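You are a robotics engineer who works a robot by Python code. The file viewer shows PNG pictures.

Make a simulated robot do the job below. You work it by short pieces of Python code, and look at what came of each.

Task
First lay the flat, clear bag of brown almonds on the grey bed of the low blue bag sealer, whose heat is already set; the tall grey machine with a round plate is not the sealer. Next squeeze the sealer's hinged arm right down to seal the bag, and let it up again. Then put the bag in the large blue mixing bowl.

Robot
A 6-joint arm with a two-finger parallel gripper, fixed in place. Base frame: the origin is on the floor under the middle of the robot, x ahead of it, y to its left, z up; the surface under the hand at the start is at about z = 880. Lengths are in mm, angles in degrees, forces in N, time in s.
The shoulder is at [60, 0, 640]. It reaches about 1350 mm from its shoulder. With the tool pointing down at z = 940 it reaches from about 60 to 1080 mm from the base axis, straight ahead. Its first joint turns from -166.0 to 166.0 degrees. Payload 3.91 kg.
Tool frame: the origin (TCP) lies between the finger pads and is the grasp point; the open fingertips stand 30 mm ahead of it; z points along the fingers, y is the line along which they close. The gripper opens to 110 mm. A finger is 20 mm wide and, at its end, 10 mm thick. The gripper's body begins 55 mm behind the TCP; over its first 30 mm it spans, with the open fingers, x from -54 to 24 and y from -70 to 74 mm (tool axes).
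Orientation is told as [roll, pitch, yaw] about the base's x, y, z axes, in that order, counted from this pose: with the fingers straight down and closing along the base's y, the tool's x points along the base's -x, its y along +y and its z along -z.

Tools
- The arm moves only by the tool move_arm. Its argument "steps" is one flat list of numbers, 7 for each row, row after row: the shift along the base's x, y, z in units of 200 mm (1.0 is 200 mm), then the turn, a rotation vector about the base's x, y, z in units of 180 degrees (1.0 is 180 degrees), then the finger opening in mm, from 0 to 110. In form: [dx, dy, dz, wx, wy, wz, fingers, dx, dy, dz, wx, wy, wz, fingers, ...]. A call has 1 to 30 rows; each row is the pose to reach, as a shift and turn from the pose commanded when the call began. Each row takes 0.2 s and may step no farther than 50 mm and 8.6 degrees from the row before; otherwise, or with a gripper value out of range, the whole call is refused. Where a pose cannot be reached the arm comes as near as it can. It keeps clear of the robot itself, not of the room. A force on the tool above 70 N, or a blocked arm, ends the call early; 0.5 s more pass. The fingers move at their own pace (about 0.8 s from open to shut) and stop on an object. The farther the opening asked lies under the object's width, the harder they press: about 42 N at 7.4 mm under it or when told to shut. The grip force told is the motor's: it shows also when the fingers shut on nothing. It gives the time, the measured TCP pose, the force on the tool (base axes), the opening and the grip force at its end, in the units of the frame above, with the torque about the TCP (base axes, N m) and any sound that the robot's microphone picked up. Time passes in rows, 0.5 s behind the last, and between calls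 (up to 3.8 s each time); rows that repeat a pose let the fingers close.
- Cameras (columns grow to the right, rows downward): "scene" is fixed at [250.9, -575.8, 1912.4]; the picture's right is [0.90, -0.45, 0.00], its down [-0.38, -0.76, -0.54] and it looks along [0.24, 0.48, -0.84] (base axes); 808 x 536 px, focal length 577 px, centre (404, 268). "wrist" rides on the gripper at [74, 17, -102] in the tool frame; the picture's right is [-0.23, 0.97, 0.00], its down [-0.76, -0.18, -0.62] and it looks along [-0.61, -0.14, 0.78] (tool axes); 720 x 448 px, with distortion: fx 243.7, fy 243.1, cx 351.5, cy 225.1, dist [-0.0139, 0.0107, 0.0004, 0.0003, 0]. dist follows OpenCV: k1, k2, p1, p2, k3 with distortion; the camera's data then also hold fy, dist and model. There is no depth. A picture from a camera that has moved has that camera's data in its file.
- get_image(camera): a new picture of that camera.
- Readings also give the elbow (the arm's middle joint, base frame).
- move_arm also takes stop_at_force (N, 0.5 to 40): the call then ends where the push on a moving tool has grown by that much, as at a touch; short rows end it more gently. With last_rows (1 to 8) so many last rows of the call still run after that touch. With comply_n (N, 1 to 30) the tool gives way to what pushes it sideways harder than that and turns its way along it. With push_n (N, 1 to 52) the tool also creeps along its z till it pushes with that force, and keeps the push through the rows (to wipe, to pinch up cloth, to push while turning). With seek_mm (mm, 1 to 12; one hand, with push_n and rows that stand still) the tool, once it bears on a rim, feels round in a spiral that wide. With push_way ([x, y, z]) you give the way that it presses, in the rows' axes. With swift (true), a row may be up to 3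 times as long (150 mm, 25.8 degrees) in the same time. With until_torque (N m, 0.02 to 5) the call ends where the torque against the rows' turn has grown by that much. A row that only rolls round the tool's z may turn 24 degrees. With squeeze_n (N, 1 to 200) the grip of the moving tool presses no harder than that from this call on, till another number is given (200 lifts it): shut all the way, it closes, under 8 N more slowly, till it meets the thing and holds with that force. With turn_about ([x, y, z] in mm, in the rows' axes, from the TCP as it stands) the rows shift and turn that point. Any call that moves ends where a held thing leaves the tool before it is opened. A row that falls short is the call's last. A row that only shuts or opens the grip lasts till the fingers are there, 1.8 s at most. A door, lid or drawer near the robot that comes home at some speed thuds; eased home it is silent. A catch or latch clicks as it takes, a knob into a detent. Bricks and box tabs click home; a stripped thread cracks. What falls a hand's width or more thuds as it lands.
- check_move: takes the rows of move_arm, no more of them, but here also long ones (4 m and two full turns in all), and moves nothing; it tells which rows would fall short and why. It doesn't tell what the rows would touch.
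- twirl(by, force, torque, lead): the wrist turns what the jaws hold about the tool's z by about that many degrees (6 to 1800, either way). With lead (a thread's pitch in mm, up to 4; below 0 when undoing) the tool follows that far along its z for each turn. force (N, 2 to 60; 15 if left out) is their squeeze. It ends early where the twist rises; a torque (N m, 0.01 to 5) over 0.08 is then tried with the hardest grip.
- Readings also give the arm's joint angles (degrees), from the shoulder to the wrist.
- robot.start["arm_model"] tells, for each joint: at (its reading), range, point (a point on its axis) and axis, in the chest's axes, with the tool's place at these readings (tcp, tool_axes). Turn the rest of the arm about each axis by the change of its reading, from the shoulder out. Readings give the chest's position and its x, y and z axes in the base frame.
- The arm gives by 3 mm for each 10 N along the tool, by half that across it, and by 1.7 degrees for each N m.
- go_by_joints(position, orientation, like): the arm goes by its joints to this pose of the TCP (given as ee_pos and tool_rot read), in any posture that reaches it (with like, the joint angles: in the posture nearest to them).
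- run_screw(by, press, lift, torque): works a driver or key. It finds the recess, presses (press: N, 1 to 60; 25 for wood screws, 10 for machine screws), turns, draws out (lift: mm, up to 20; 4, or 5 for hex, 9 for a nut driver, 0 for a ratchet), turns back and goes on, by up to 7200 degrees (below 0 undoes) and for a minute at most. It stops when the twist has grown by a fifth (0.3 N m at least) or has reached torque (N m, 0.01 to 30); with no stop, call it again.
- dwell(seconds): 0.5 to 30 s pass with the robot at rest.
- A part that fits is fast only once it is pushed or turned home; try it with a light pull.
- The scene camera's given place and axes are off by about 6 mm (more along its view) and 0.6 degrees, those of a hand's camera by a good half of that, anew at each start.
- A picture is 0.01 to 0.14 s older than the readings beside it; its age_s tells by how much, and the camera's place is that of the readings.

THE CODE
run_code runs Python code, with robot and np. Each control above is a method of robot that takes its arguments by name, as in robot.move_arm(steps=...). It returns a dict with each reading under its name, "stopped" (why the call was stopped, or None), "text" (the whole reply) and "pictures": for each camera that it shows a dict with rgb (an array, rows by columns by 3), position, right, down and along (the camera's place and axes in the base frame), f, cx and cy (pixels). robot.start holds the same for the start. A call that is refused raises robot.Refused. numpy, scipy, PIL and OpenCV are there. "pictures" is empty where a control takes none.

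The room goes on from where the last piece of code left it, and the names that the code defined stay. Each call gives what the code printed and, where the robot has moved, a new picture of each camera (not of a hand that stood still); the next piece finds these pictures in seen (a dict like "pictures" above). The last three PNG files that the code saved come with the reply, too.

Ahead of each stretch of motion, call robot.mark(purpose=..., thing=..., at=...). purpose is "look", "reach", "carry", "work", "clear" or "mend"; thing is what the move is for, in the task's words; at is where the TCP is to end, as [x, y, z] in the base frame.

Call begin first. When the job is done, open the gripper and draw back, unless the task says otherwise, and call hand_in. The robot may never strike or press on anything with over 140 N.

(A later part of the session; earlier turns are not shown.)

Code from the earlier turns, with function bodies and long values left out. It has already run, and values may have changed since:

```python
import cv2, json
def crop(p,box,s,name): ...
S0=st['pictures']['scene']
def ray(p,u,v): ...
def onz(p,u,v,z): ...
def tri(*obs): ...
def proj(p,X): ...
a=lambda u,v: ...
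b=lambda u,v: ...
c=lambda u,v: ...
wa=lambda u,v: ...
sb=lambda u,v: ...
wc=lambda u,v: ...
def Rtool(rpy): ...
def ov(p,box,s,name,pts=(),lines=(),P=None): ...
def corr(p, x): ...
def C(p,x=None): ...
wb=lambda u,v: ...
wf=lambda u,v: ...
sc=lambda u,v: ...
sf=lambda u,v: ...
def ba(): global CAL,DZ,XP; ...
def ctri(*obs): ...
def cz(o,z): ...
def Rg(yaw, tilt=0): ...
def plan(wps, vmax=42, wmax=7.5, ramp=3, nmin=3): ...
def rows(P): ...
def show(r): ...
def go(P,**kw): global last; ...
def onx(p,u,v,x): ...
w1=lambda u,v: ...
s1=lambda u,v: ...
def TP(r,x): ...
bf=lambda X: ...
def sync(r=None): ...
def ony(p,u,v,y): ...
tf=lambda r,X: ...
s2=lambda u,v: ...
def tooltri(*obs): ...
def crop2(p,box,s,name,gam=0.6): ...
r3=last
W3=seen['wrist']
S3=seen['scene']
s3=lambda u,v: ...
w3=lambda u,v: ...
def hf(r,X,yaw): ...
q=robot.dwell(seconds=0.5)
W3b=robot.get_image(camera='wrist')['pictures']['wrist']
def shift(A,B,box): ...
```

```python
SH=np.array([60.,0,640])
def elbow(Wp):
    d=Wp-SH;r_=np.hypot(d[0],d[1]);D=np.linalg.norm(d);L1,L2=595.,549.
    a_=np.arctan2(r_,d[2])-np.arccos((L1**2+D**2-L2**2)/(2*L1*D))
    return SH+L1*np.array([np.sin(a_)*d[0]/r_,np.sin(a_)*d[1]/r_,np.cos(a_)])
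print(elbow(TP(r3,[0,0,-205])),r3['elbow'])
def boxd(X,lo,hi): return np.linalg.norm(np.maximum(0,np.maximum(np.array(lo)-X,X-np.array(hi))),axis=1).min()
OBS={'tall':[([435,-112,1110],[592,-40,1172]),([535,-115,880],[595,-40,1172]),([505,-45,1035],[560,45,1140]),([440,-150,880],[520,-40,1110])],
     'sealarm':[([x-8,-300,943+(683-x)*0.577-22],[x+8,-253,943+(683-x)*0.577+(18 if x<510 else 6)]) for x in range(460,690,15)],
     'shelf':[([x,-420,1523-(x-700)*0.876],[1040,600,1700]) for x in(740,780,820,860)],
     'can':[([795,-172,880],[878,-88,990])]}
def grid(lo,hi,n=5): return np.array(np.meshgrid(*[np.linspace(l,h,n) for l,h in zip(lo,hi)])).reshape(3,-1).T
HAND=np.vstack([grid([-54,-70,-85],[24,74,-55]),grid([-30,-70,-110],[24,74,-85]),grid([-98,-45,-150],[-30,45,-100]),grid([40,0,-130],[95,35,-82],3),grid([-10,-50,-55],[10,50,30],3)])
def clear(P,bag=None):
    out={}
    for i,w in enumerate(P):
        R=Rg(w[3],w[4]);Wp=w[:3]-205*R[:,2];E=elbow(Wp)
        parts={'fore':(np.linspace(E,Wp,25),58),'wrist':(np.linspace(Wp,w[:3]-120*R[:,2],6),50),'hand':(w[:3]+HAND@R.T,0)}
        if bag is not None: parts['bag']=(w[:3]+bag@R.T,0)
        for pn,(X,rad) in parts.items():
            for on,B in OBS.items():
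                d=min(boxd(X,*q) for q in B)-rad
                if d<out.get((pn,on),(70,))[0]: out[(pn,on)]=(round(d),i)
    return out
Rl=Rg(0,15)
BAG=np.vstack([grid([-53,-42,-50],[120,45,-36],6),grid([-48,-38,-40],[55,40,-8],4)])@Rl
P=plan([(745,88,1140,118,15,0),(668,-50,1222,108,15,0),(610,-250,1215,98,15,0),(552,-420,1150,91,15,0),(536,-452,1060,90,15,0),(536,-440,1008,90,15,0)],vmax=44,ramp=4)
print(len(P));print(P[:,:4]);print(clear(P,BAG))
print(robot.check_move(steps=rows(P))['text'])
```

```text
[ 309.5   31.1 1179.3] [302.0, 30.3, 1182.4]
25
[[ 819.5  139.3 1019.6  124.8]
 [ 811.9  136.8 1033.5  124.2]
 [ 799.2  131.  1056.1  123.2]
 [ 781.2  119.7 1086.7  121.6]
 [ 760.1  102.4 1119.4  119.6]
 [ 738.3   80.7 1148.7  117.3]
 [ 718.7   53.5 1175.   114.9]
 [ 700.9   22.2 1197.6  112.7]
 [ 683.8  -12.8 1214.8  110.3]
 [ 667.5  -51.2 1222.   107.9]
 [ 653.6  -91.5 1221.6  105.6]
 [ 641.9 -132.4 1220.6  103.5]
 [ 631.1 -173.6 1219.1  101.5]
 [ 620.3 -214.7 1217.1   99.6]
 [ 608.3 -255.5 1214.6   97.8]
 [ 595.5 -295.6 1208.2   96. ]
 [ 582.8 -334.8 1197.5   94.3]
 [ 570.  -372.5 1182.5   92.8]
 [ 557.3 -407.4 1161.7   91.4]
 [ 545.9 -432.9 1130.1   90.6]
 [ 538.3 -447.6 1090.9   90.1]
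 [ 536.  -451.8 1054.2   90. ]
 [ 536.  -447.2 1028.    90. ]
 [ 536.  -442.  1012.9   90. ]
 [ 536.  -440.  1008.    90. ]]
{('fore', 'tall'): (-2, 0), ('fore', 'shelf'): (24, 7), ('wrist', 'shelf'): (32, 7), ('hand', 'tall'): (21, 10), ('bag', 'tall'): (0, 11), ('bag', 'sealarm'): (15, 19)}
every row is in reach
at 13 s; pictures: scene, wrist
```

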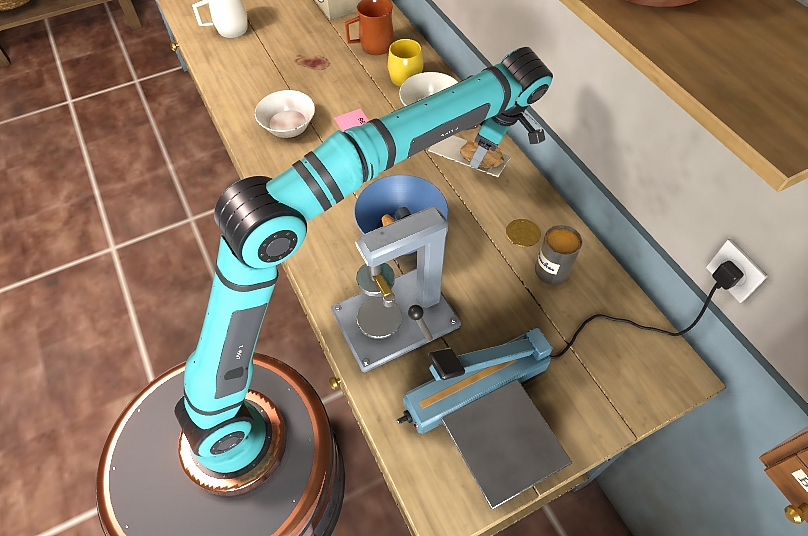

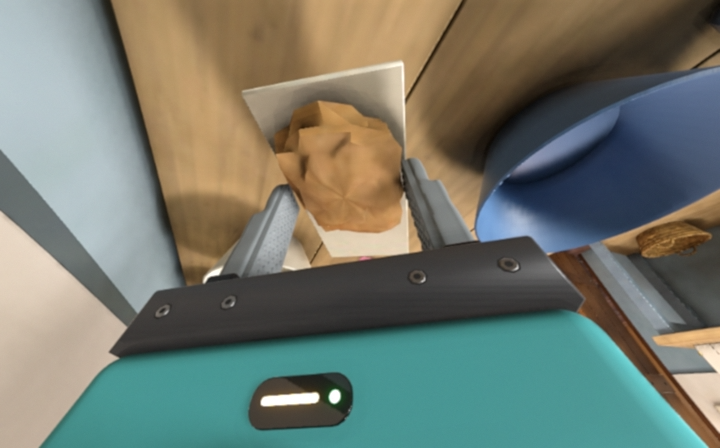

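```python
print('crank',ctri(sb(328,280),wc(612,210)),ctri(sb(412,258),wc(285,315)))
print('tall top',[cz(sb(*q),1170) for q in [(200,385),(565,236),(625,308),(245,465)]])
print(shift(S0,S3,(350,200,470,370)))
OBS['tall']=[([435,-112,1110],[592,-40,1172]),([535,-115,880],[595,-40,1172]),([505,-45,1090],[560,-5,1155]),([510,-20,1035],[550,45,1095]),([440,-150,880],[520,-40,1110])]
P=plan([(738,105,1140,118,15,0),(660,-30,1248,106,15,0),(612,-250,1245,96,15,0),(550,-435,1160,91,15,0),(536,-465,1065,90,15,0),(536,-442,1008,90,15,0)],vmax=44,ramp=4)
print(len(P));print(clear(P,BAG));print(clear(P[3:],BAG))
q=robot.check_move(steps=rows(P));print(q['text'])
```

```text
crank (array([ 527.5,   32.7, 1065.3]), [0.1, 0.1]) (array([ 528.3,  -33.4, 1151. ]), [1.2, 1.2])
tall top [array([ 439. ,  -61.1, 1170. ]), array([ 571.7,  -62.6, 1170. ]), array([ 574.3,  -97.8, 1170. ]), array([ 438.2,  -95.7, 1170. ])]
((-0.003889588686689649, 0.03606304173808894), 0.8981205269142434)
26
{('fore', 'tall'): (13, 0), ('fore', 'shelf'): (13, 8), ('wrist', 'shelf'): (21, 8), ('hand', 'tall'): (45, 11), ('bag', 'tall'): (24, 13), ('bag', 'sealarm'): (24, 25)}
{('fore', 'tall'): (38, 0), ('fore', 'shelf'): (13, 5), ('wrist', 'shelf'): (21, 5), ('hand', 'tall'): (45, 8), ('bag', 'tall'): (24, 10), ('bag', 'sealarm'): (24, 22)}
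would fall short: row 14, 15, 16, 17, 18 (row 14: joint 5 at its end (1 is at the shoulder); short by 34.0 mm and 1.0 degrees; another posture of the arm reaches the last pose)
at 13 s; pictures: scene, wrist
```

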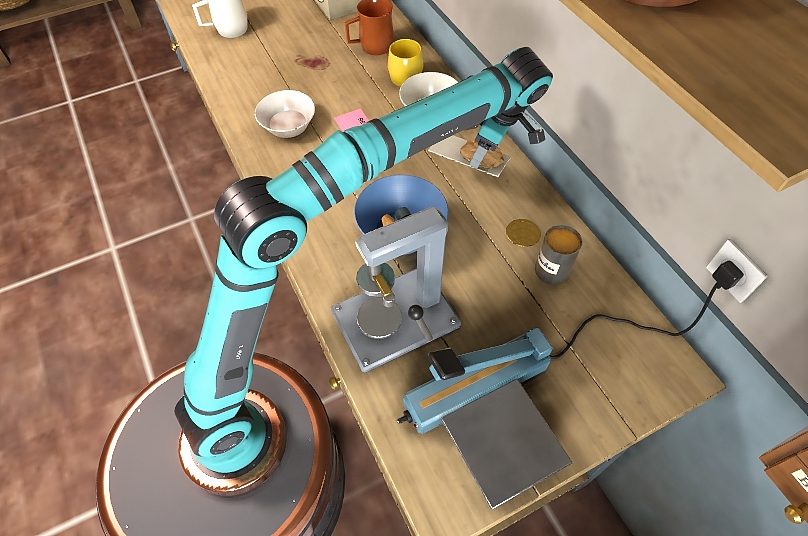

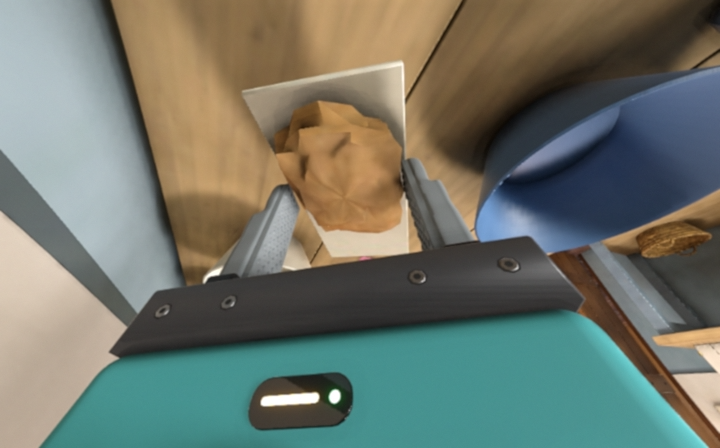

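```python
P=plan([(745,112,1125,117,15,0),(690,-20,1195,102,15,0),(672,-230,1192,94,15,0),(575,-440,1150,91,15,0),(536,-468,1065,90,15,0),(536,-446,1008,90,15,0)],vmax=44,ramp=4)
print(len(P));print(clear(P,BAG));print(clear(P[3:],BAG))
q=robot.check_move(steps=rows(P));print(q['text'])
```

```text
25
{('fore', 'tall'): (13, 0), ('fore', 'shelf'): (37, 7), ('wrist', 'shelf'): (45, 7), ('hand', 'tall'): (35, 10), ('bag', 'tall'): (24, 13), ('bag', 'sealarm'): (27, 24)}
{('fore', 'tall'): (39, 0), ('fore', 'shelf'): (37, 4), ('wrist', 'shelf'): (45, 4), ('hand', 'tall'): (35, 7), ('bag', 'tall'): (24, 10), ('bag', 'sealarm'): (27, 21)}
every row is in reach
at 13 s; pictures: scene, wrist
```

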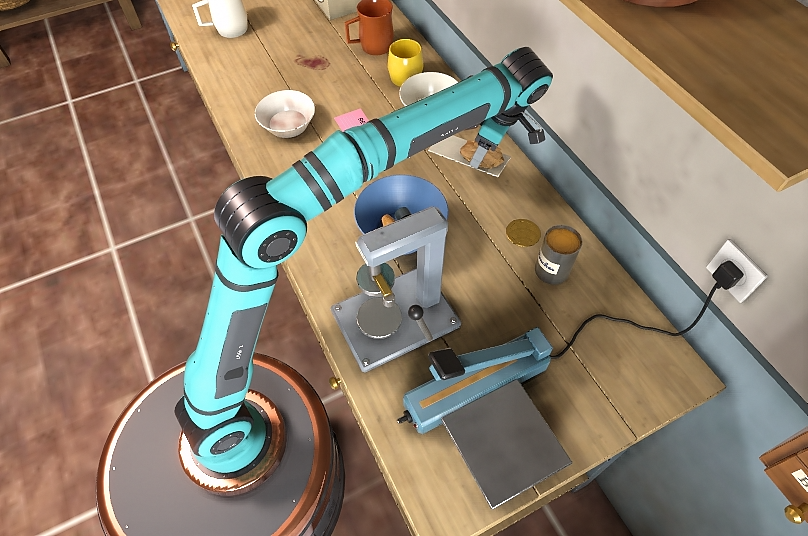

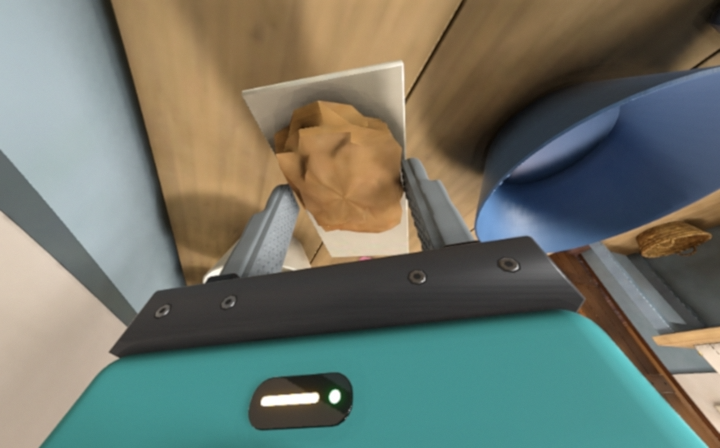

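```python
robot.mark(purpose='carry',thing='bag of almonds',at=[536,-368,970])
r=go(P)
```

```text
time: 18.8
ee_pos: [534.6, -446.2, 1008.3]
tool_rot: [0.2, -15.3, 89.9]
ft_force: [-0.3, -0.7, -2.1]
moment: [-0.04, 0.02, -0.02]
gripper_width: 66.5
grasp_force: 18.1
joint angles: [46.5, 8.8, 0.0, 87.1, 10.3, 95.1, -136.4]
elbow: [153.8, -102.5, 1216.8]
joints allow a turn about the tool's z of: [300.0, -30.0]
chest position: [62.3, -1.5, 639.2]
chest axes: [[1.0, 0.0, -0.003], [0.0, 1.0, 0.0021], [0.003, -0.0021, 1.0]]
at 19 s; pictures: scene, wrist
```

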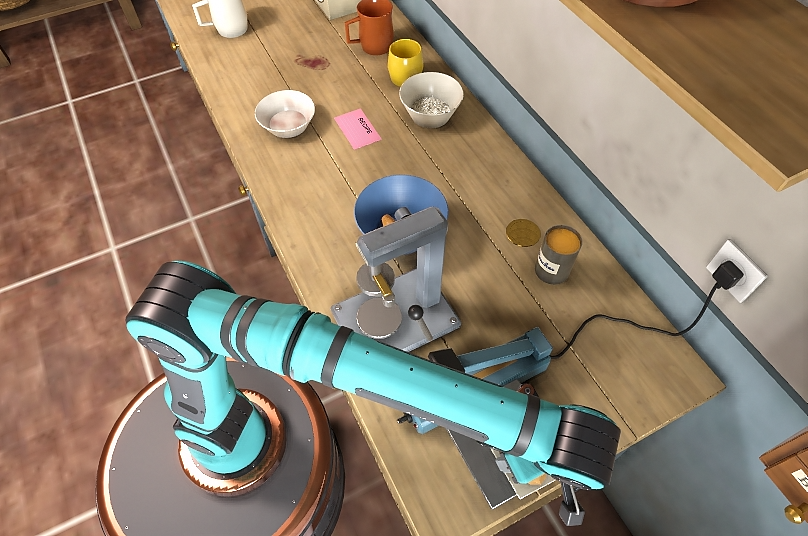

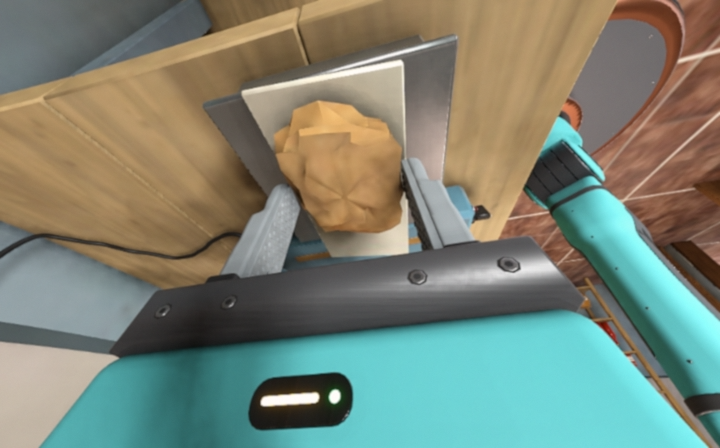

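```python
r4=last;W4=seen['wrist'];S4=seen['scene']
ov(W4,(190,20,510,285),3.8,'a.png',[XP[k] for k in['bed1','bed2','bed3','strip1']],[[[437,-285,930],[636,-285,930]],[[437,-272,930],[636,-272,930]]],P=C(W4))
crop2(S4,(400,330,630,536),5,'b.png',0.8)
crop2(W4,(270,215,440,280),7,'c.png',0.8)
```

```text
at 19 s; pictures: a.png, b.png, c.png
```

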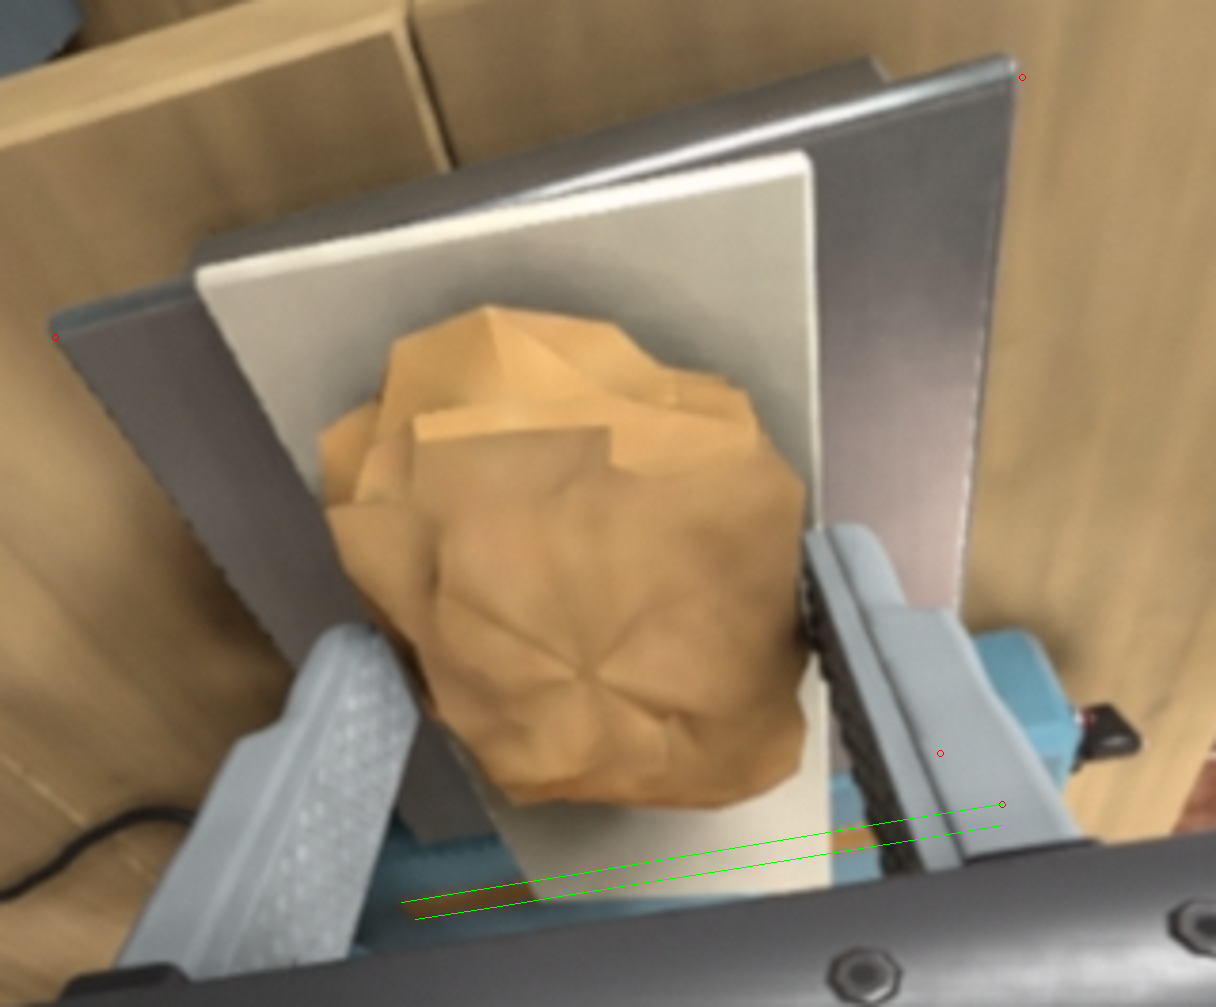

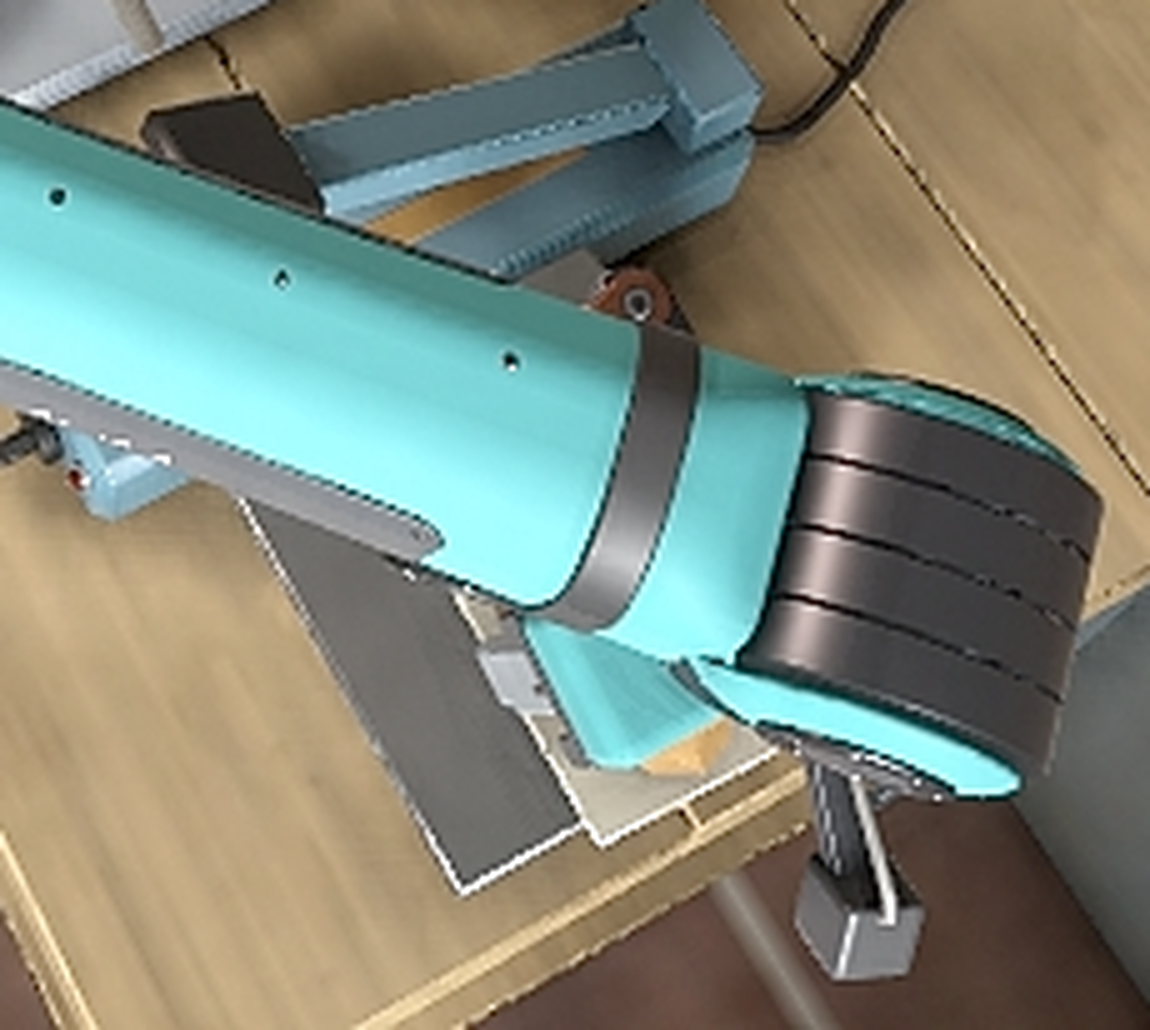

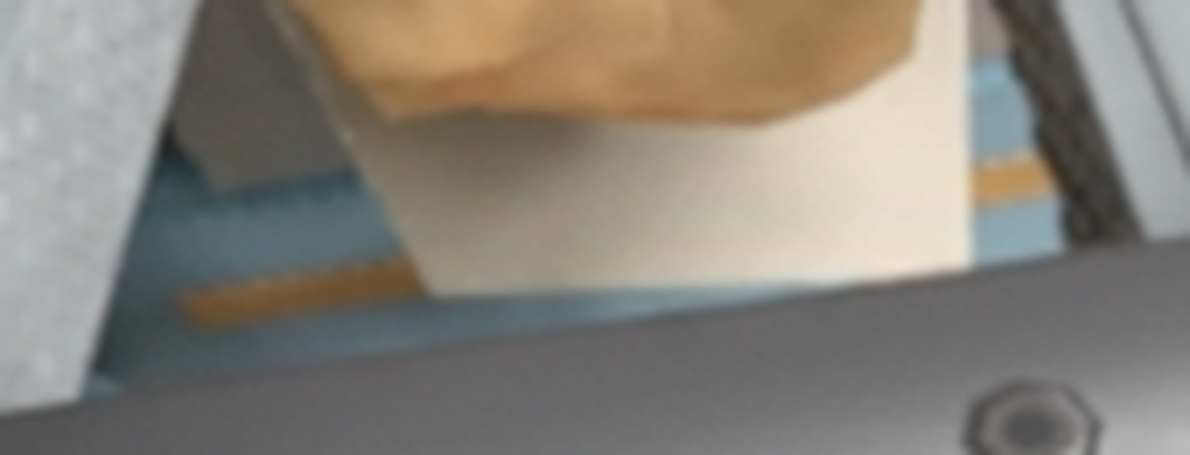

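```python
sync()
P=plan([(537,-405,993,90,15,0),(537.5,-372,986,90,15,0),(537.5,-369,973,90,15,0)],vmax=16,ramp=2)
print(P[:,:3]);cl=clear(P,BAG);print(cl)
if min(v[0] for v in cl.values())>8:
    robot.mark(purpose='carry',thing='bag of almonds',at=[537.5,-369,972])
    r=go(P)
```

```text
[[ 534.9 -442.7 1006.7]
 [ 535.7 -432.2 1002.2]
 [ 536.5 -418.   996.9]
 [ 537.  -403.3  992.6]
 [ 537.3 -388.2  990.3]
 [ 537.5 -373.4  987.1]
 [ 537.5 -369.3  976.8]
 [ 537.5 -369.   973. ]]
{('bag', 'sealarm'): (14, 2), ('hand', 'sealarm'): (17, 7), ('fore', 'sealarm'): (44, 7), ('wrist', 'sealarm'): (56, 7)}
time: 20.7
ee_pos: [538.4, -368.1, 978.6]
tool_rot: [-0.9, -15.1, 90.1]
ft_force: [0.8, -2.5, 11.8]
moment: [-0.05, -0.54, 0.03]
gripper_width: 66.0
grasp_force: 17.4
joint angles: [41.7, 3.8, 0.0, 96.3, 11.8, 89.3, -132.7]
elbow: [123.4, -57.3, 1227.5]
joints allow a turn about the tool's z of: [300.0, -40.0]
chest position: [60.2, -2.3, 639.5]
chest axes: [[1.0, -0.0002, -0.002], [0.0002, 1.0, 0.0014], [0.002, -0.0014, 1.0]]
at 21 s; pictures: scene, wrist
```

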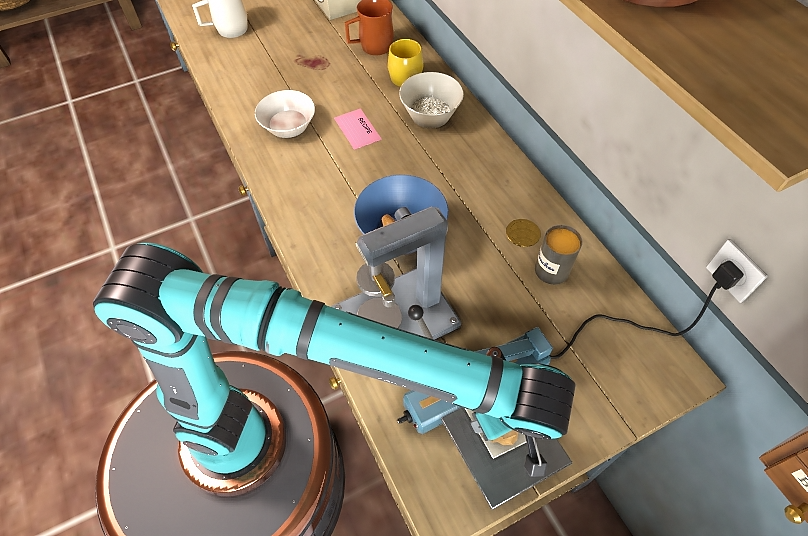

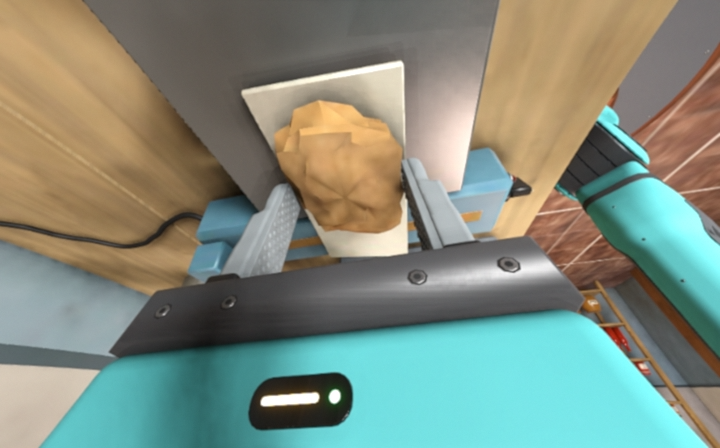

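```python
robot.mark(purpose='clear',thing='bag of almonds',at=[537.5,-380,1010])
r=go([(537.5,-369,976,90,15,80),(537.5,-369,977,90,15,100),(537.5,-369,977,90,15,104),(537.5,-369.5,979,90,15,104),(537.5,-372,987,90,15,104),(537.5,-376,1000,90,15,104),(537.5,-379,1010,90,15,104)])
```

```text
time: 22.5
ee_pos: [537.2, -378.8, 1009.6]
tool_rot: [0.1, -15.2, 89.9]
ft_force: [-0.6, 0.8, 0.0]
moment: [0.01, 0.03, -0.02]
gripper_width: 104.6
grasp_force: 0.0
joint angles: [42.3, 4.4, 0.0, 92.2, 11.2, 93.5, -132.5]
elbow: [128.0, -60.2, 1227.9]
joints allow a turn about the tool's z of: [300.0, -40.0]
chest position: [60.7, -2.4, 639.4]
chest axes: [[1.0, 0.0, -0.0027], [0.0, 1.0, 0.0017], [0.0027, -0.0017, 1.0]]
at 23 s; pictures: scene, wrist
```

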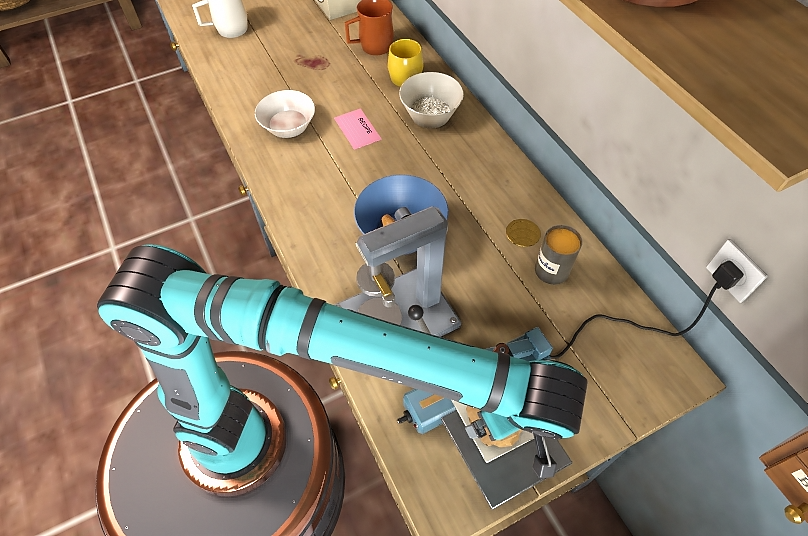

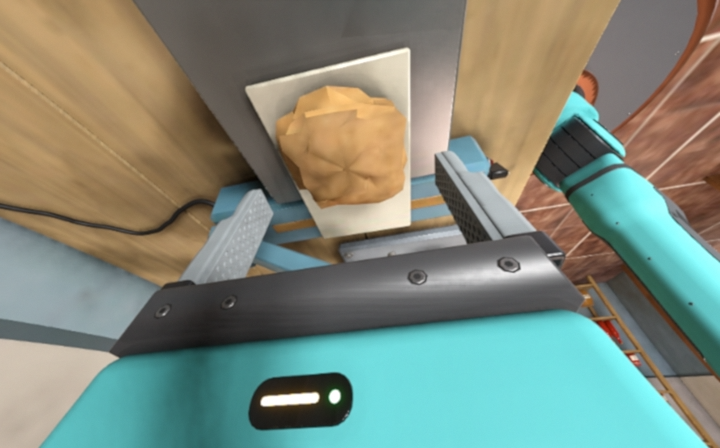

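```python
r5=last;W5=seen['wrist'];S5=seen['scene']
ov(W5,(200,30,520,285),3.8,'a.png',[],[[[437,-285,930],[636,-285,930]],[[437,-272,930],[636,-272,930]]],P=C(W5))
pad=np.array([[502.1,-299.8,1057.5],[461,-299,1081],[460.5,-253.5,1081],[502,-254.5,1057]])
ov(S0,(395,315,565,440),7,'b.png',[],[np.vstack([pad,pad[:1]]),[[668.2,-302.3,958],[694,-303,958],[694,-254,958],[668,-254,958],[668.2,-302.3,958]],[[681,-303,945],[681,-253,945]]],P=C(S0))
```

```text
at 23 s; pictures: a.png, b.png
```

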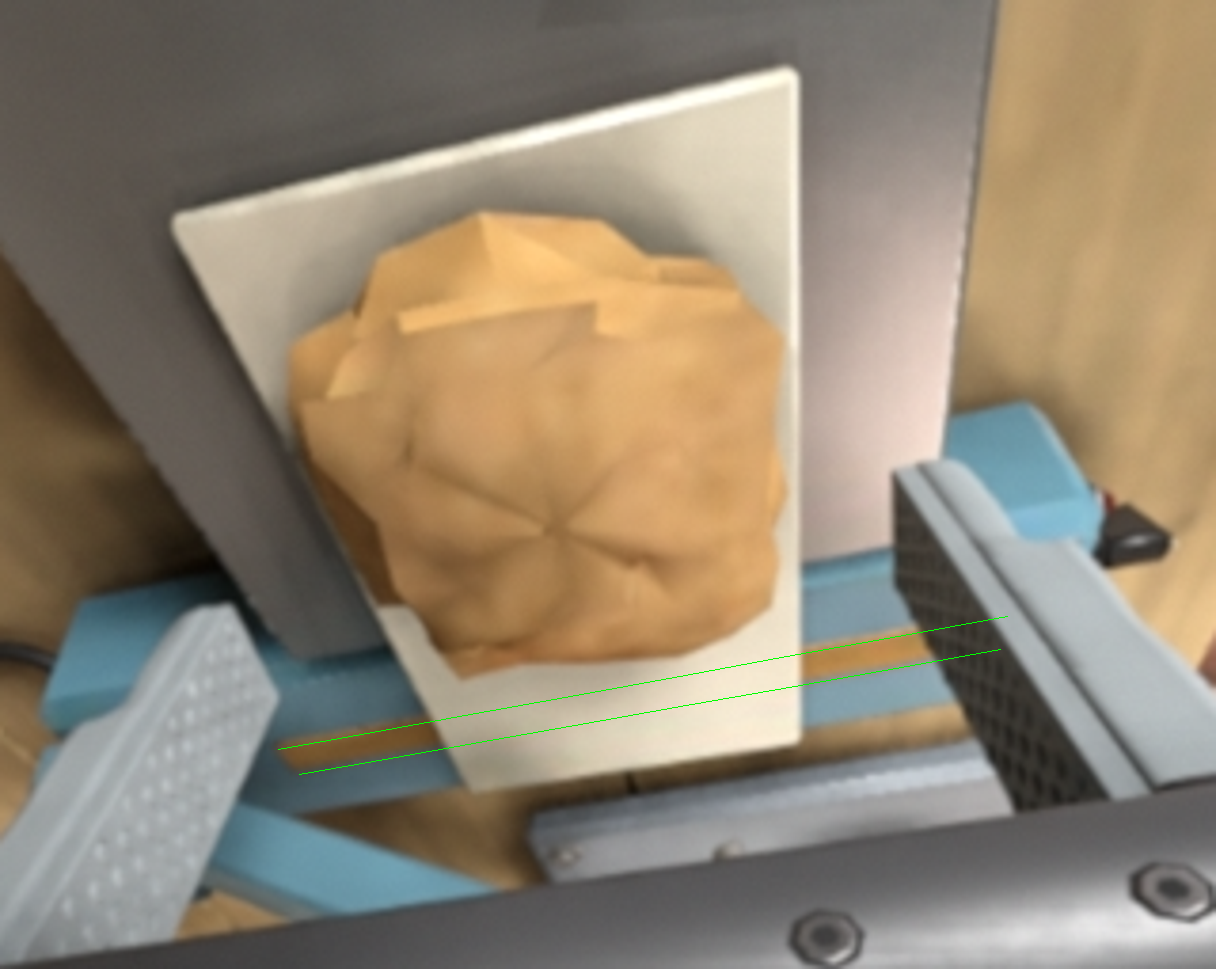

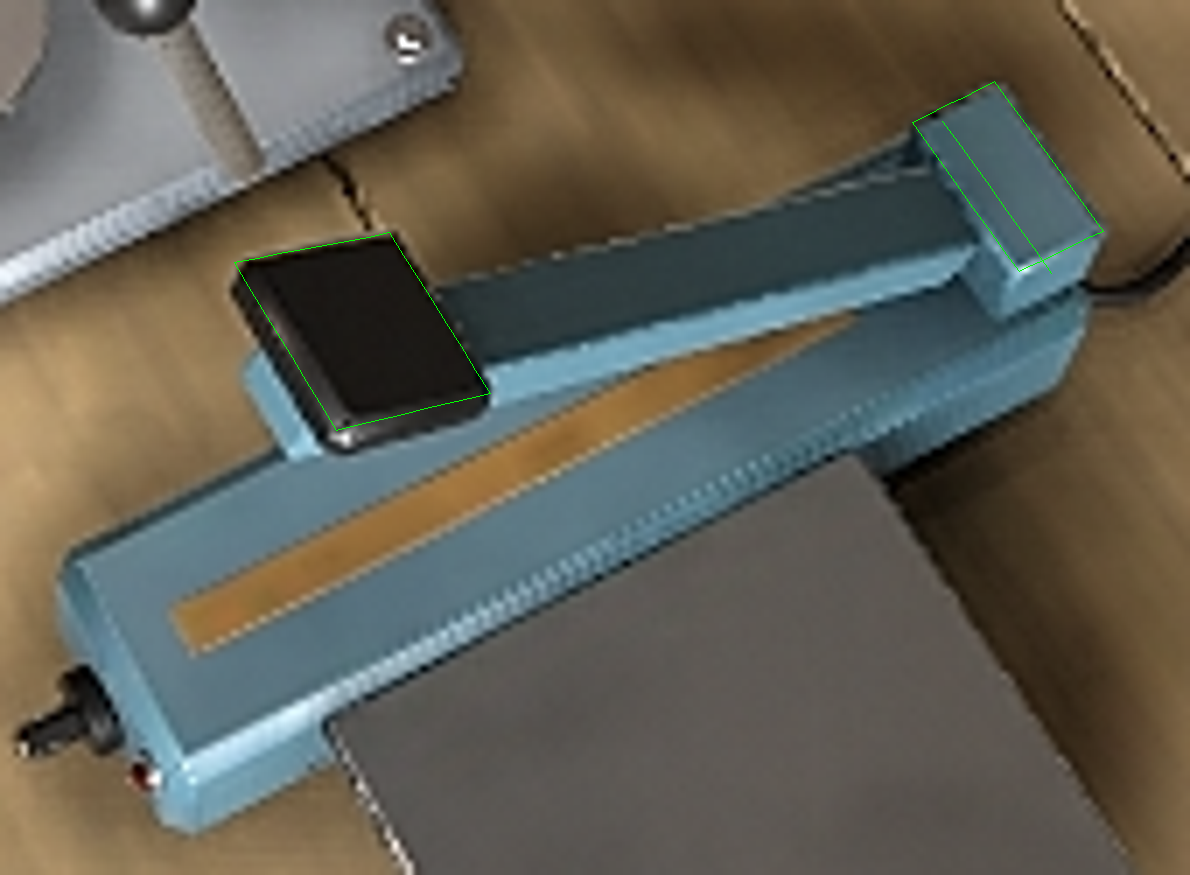

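```python
w5=lambda u,v:(W5,200+u/3.8,30+v/3.8)
for n,q in dict(BL=(797,76),BR=(173,226),ML=(802,743),MR=(472,793),lumpedge=(462,678),lumpedge2=(690,652)).items(): print(n,cz(w5(*q),934))
print('lump',cz(w5(553,529),958))
bb=lambda u,v:(395+u/7,315+v/7)
for y in(-291,-294):
    print([ony(C(S0),*bb(*q),y)[[0,2]] for q in[(490,367),(975,243),(490,410),(955,280),(292,460)]])
print([ony(C(S0),*bb(*q),-263)[[0,2]] for q in[(440,290),(935,167)]])
print('arm in wrist',[ony(C(W5),*w5(*q)[1:],-293)[[0,2]] for q in[(245,803),(495,888),(212,866),(340,912)]])
P=plan([(535,-385,1070,90,11,70),(512,-345,1135,90,5,25),(486,-280,1140,90,0,0),(486,-278,1122,90,0,0)],vmax=36,ramp=2)
print(len(P),clear(P));print(P)
```

```text
BL [ 486.6 -418.6  934. ]
BR [ 584.1 -421.5  934. ]
ML [ 490.3 -250.3  934. ]
MR [ 588.6 -253.4  934. ]
lumpedge [ 574.9 -304.8  934. ]
lumpedge2 [ 517.  -298.4  934. ]
lump [ 536.8 -366.1  958. ]
[array([ 508.1, 1047.8]), array([661.8, 960.3]), array([ 510.8, 1019.3]), array([660.1, 939.2]), array([ 455.6, 1052.3])]
[array([ 505.5, 1056.9]), array([657.5, 970.4]), array([ 508.1, 1028.7]), array([655.8, 949.4]), array([ 453.5, 1061.3])]
[array([ 512.7, 1030.7]), array([671.8, 944.2])]
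arm in wrist [array([638.2, 952.5]), array([569.7, 988.9]), array([644.2, 970.4]), array([607.6, 989. ])]
9 {('hand', 'sealarm'): (11, 8)}
[[ 537.4 -381.  1018.1   90.    14.5   99.7]
 [ 536.7 -384.4 1042.8   90.    13.    86.2]
 [ 534.4 -384.6 1075.9   90.    10.6   66.4]
 [ 527.3 -373.8 1106.3   90.     8.3   48.6]
 [ 516.6 -354.1 1130.6   90.     6.    31.4]
 [ 503.  -325.  1137.4   90.     3.2   15.1]
 [ 490.7 -294.2 1139.4   90.     0.8    3.9]
 [ 486.  -278.3 1130.3   90.     0.     0. ]
 [ 486.  -278.  1122.    90.     0.     0. ]]
at 23 s; pictures: none, as the robot has not moved
```

```python
H=np.array([681.,942.]);c0=np.array([472.6,1074.1])-H
def arc(th):
    t=np.radians(th);x=c0[0]*np.cos(t)-c0[1]*np.sin(t);z=c0[0]*np.sin(t)+c0[1]*np.cos(t)
    return (H[0]+x+10,-277.5,H[1]+z+30,90,0,0)
print([np.round(arc(t)[:3]).tolist() for t in(-3,0,10,20,28,30)])
robot.mark(purpose='reach',thing="sealer's hinged arm",at=list(map(float,np.round(arc(-2)[:3],1))))
P=plan([(535,-385,1070,90,11,70),(514,-345,1138,90,5,25),(492,-284,1140,90,0,0),arc(-2.5)],vmax=36,ramp=2)
print(clear(P[:-2]))
r=go(P)
W6=robot.get_image(camera='wrist')['pictures']['wrist']
ov(W6,(160,0,560,290),3,'a.png',[],[np.vstack([pad,pad[:1]])],P=C(W6))
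```

```text
[[490.0, -278.0, 1115.0], [483.0, -278.0, 1104.0], [463.0, -278.0, 1066.0], [450.0, -278.0, 1025.0], [445.0, -278.0, 991.0], [444.0, -278.0, 982.0]]
{('hand', 'sealarm'): (22, 6)}
time: 25.7
ee_pos: [488.4, -276.6, 1112.8]
tool_rot: [0.2, 0.1, 89.8]
ft_force: [-2.2, -0.8, 1.6]
moment: [-0.01, 0.15, 0.03]
gripper_width: 43.1
grasp_force: 0.3
joint angles: [32.8, -7.8, 0.0, 93.6, -0.2, 94.2, -122.7]
elbow: [30.2, 19.2, 1233.1]
joints allow a turn about the tool's z of: [290.0, -50.0]
chest position: [60.9, -1.1, 639.0]
chest axes: [[1.0, 0.0, -0.0019], [0.0, 1.0, 0.0007], [0.0019, -0.0007, 1.0]]
at 27 s; pictures: scene, wrist, a.png
```

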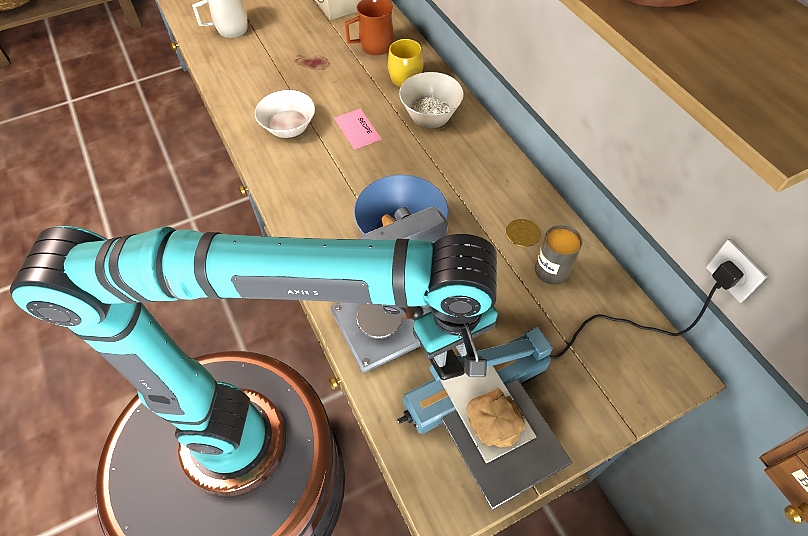

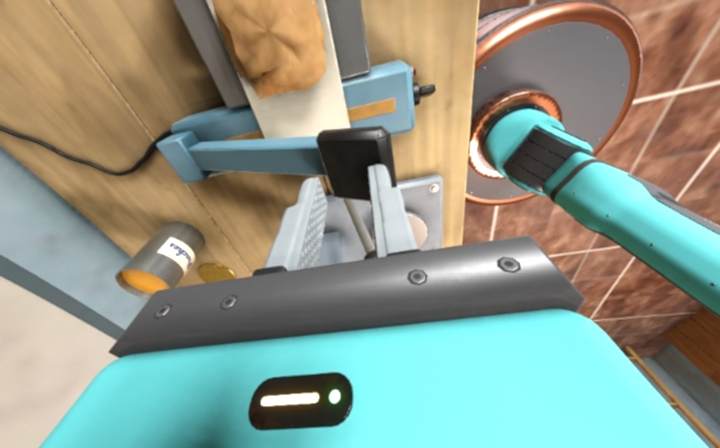

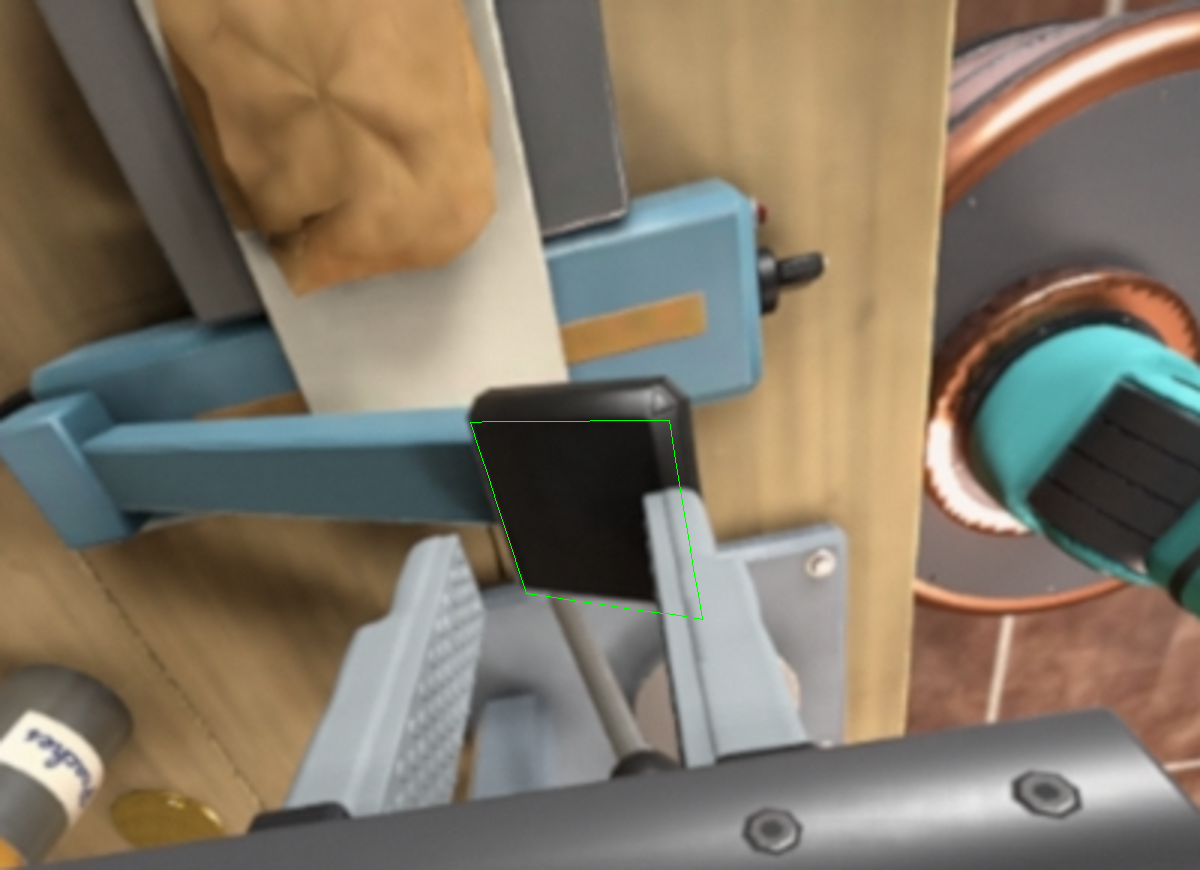

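```python
print(last['text'])
q=robot.dwell(seconds=0.5);print(q['text'])
```

```text
time: 25.7
ee_pos: [488.4, -276.6, 1112.8]
tool_rot: [0.2, 0.1, 89.8]
ft_force: [-2.2, -0.8, 1.6]
moment: [-0.01, 0.15, 0.03]
gripper_width: 43.1
grasp_force: 0.3
joint angles: [32.8, -7.8, 0.0, 93.6, -0.2, 94.2, -122.7]
elbow: [30.2, 19.2, 1233.1]
joints allow a turn about the tool's z of: [290.0, -50.0]
chest position: [60.9, -1.1, 639.0]
chest axes: [[1.0, 0.0, -0.0019], [0.0, 1.0, 0.0007], [0.0019, -0.0007, 1.0]]
time: 28.0
ee_pos: [489.0, -277.2, 1112.5]
tool_rot: [0.1, 0.1, 89.8]
ft_force: [-0.3, 0.2, -0.3]
mean force: [0.17, 0.28, 0.52]
moment: [0.03, 0.01, -0.02]
gripper_width: 0.2
grasp_force: 32.6
joint angles: [32.9, -7.8, 0.0, 93.7, -0.1, 94.0, -122.7]
elbow: [30.2, 19.2, 1233.1]
chest position: [61.1, -1.2, 638.9]
chest axes: [[1.0, 0.0, -0.0021], [0.0, 1.0, 0.0007], [0.0021, -0.0007, 1.0]]
at 28 s; pictures: scene, wrist
```

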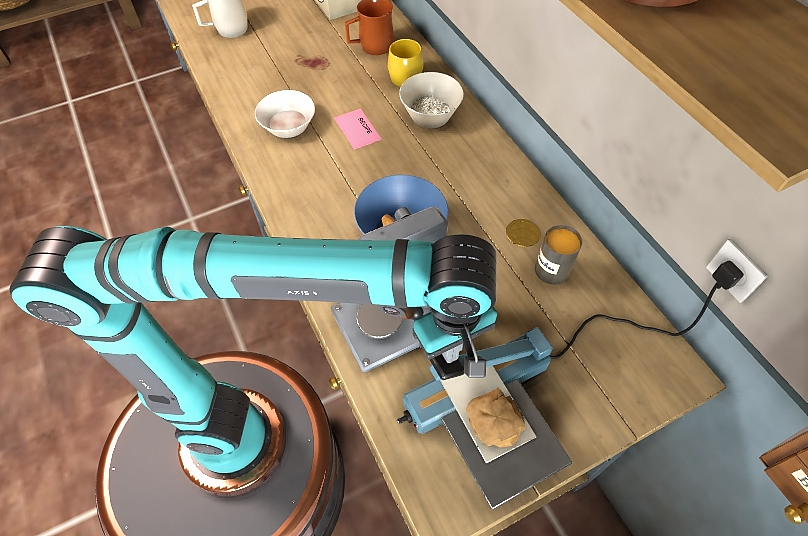

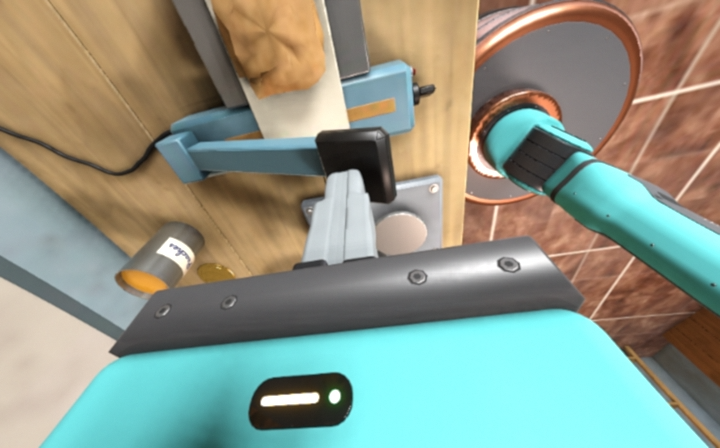

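```python
robot.mark(purpose='work',thing="sealer's hinged arm",at=[444.5,-277.5,985])
ths=[-1,1.5,5,9,13,17,20.5,23.5,25.7,27.2,28]
r=go([arc(t) for t in ths])
```

```text
time: 30.5
ee_pos: [446.1, -276.4, 996.9]
tool_rot: [-0.3, 0.2, 89.8]
ft_force: [4.3, -2.4, 17.5]
moment: [0.06, -0.12, 0.0]
gripper_width: 0.2
grasp_force: 32.3
joint angles: [35.7, -11.8, 0.0, 109.4, 0.0, 82.0, -125.5]
elbow: [-1.3, 40.7, 1230.9]
joints allow a turn about the tool's z of: [290.0, -40.0]
chest position: [60.8, -1.0, 639.0]
chest axes: [[1.0, 0.0, -0.0015], [0.0, 1.0, 0.0004], [0.0015, -0.0004, 1.0]]
heard: thud
at 31 s; pictures: scene, wrist
```

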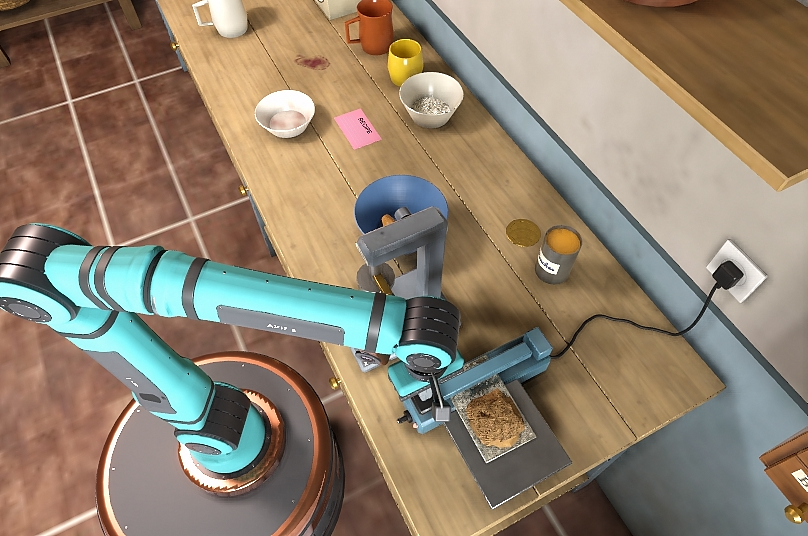

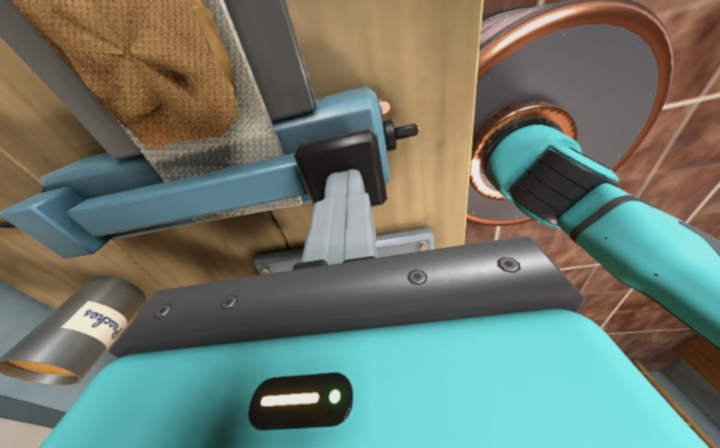

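```python
r7=last;W7=seen['wrist'];S7=seen['scene']
q=robot.get_image(camera='wrist');W7b=q['pictures']['wrist'];print(q['text'],q.get('time'))
crop(W7,(0,0,440,280),2.8,'a.png')
crop(W7b,(0,0,440,280),2.8,'b.png')
crop(S7,(385,315,585,515),5.5,'c.png')
```

```text
taken None
at 31 s; pictures: a.png, b.png, c.png
```

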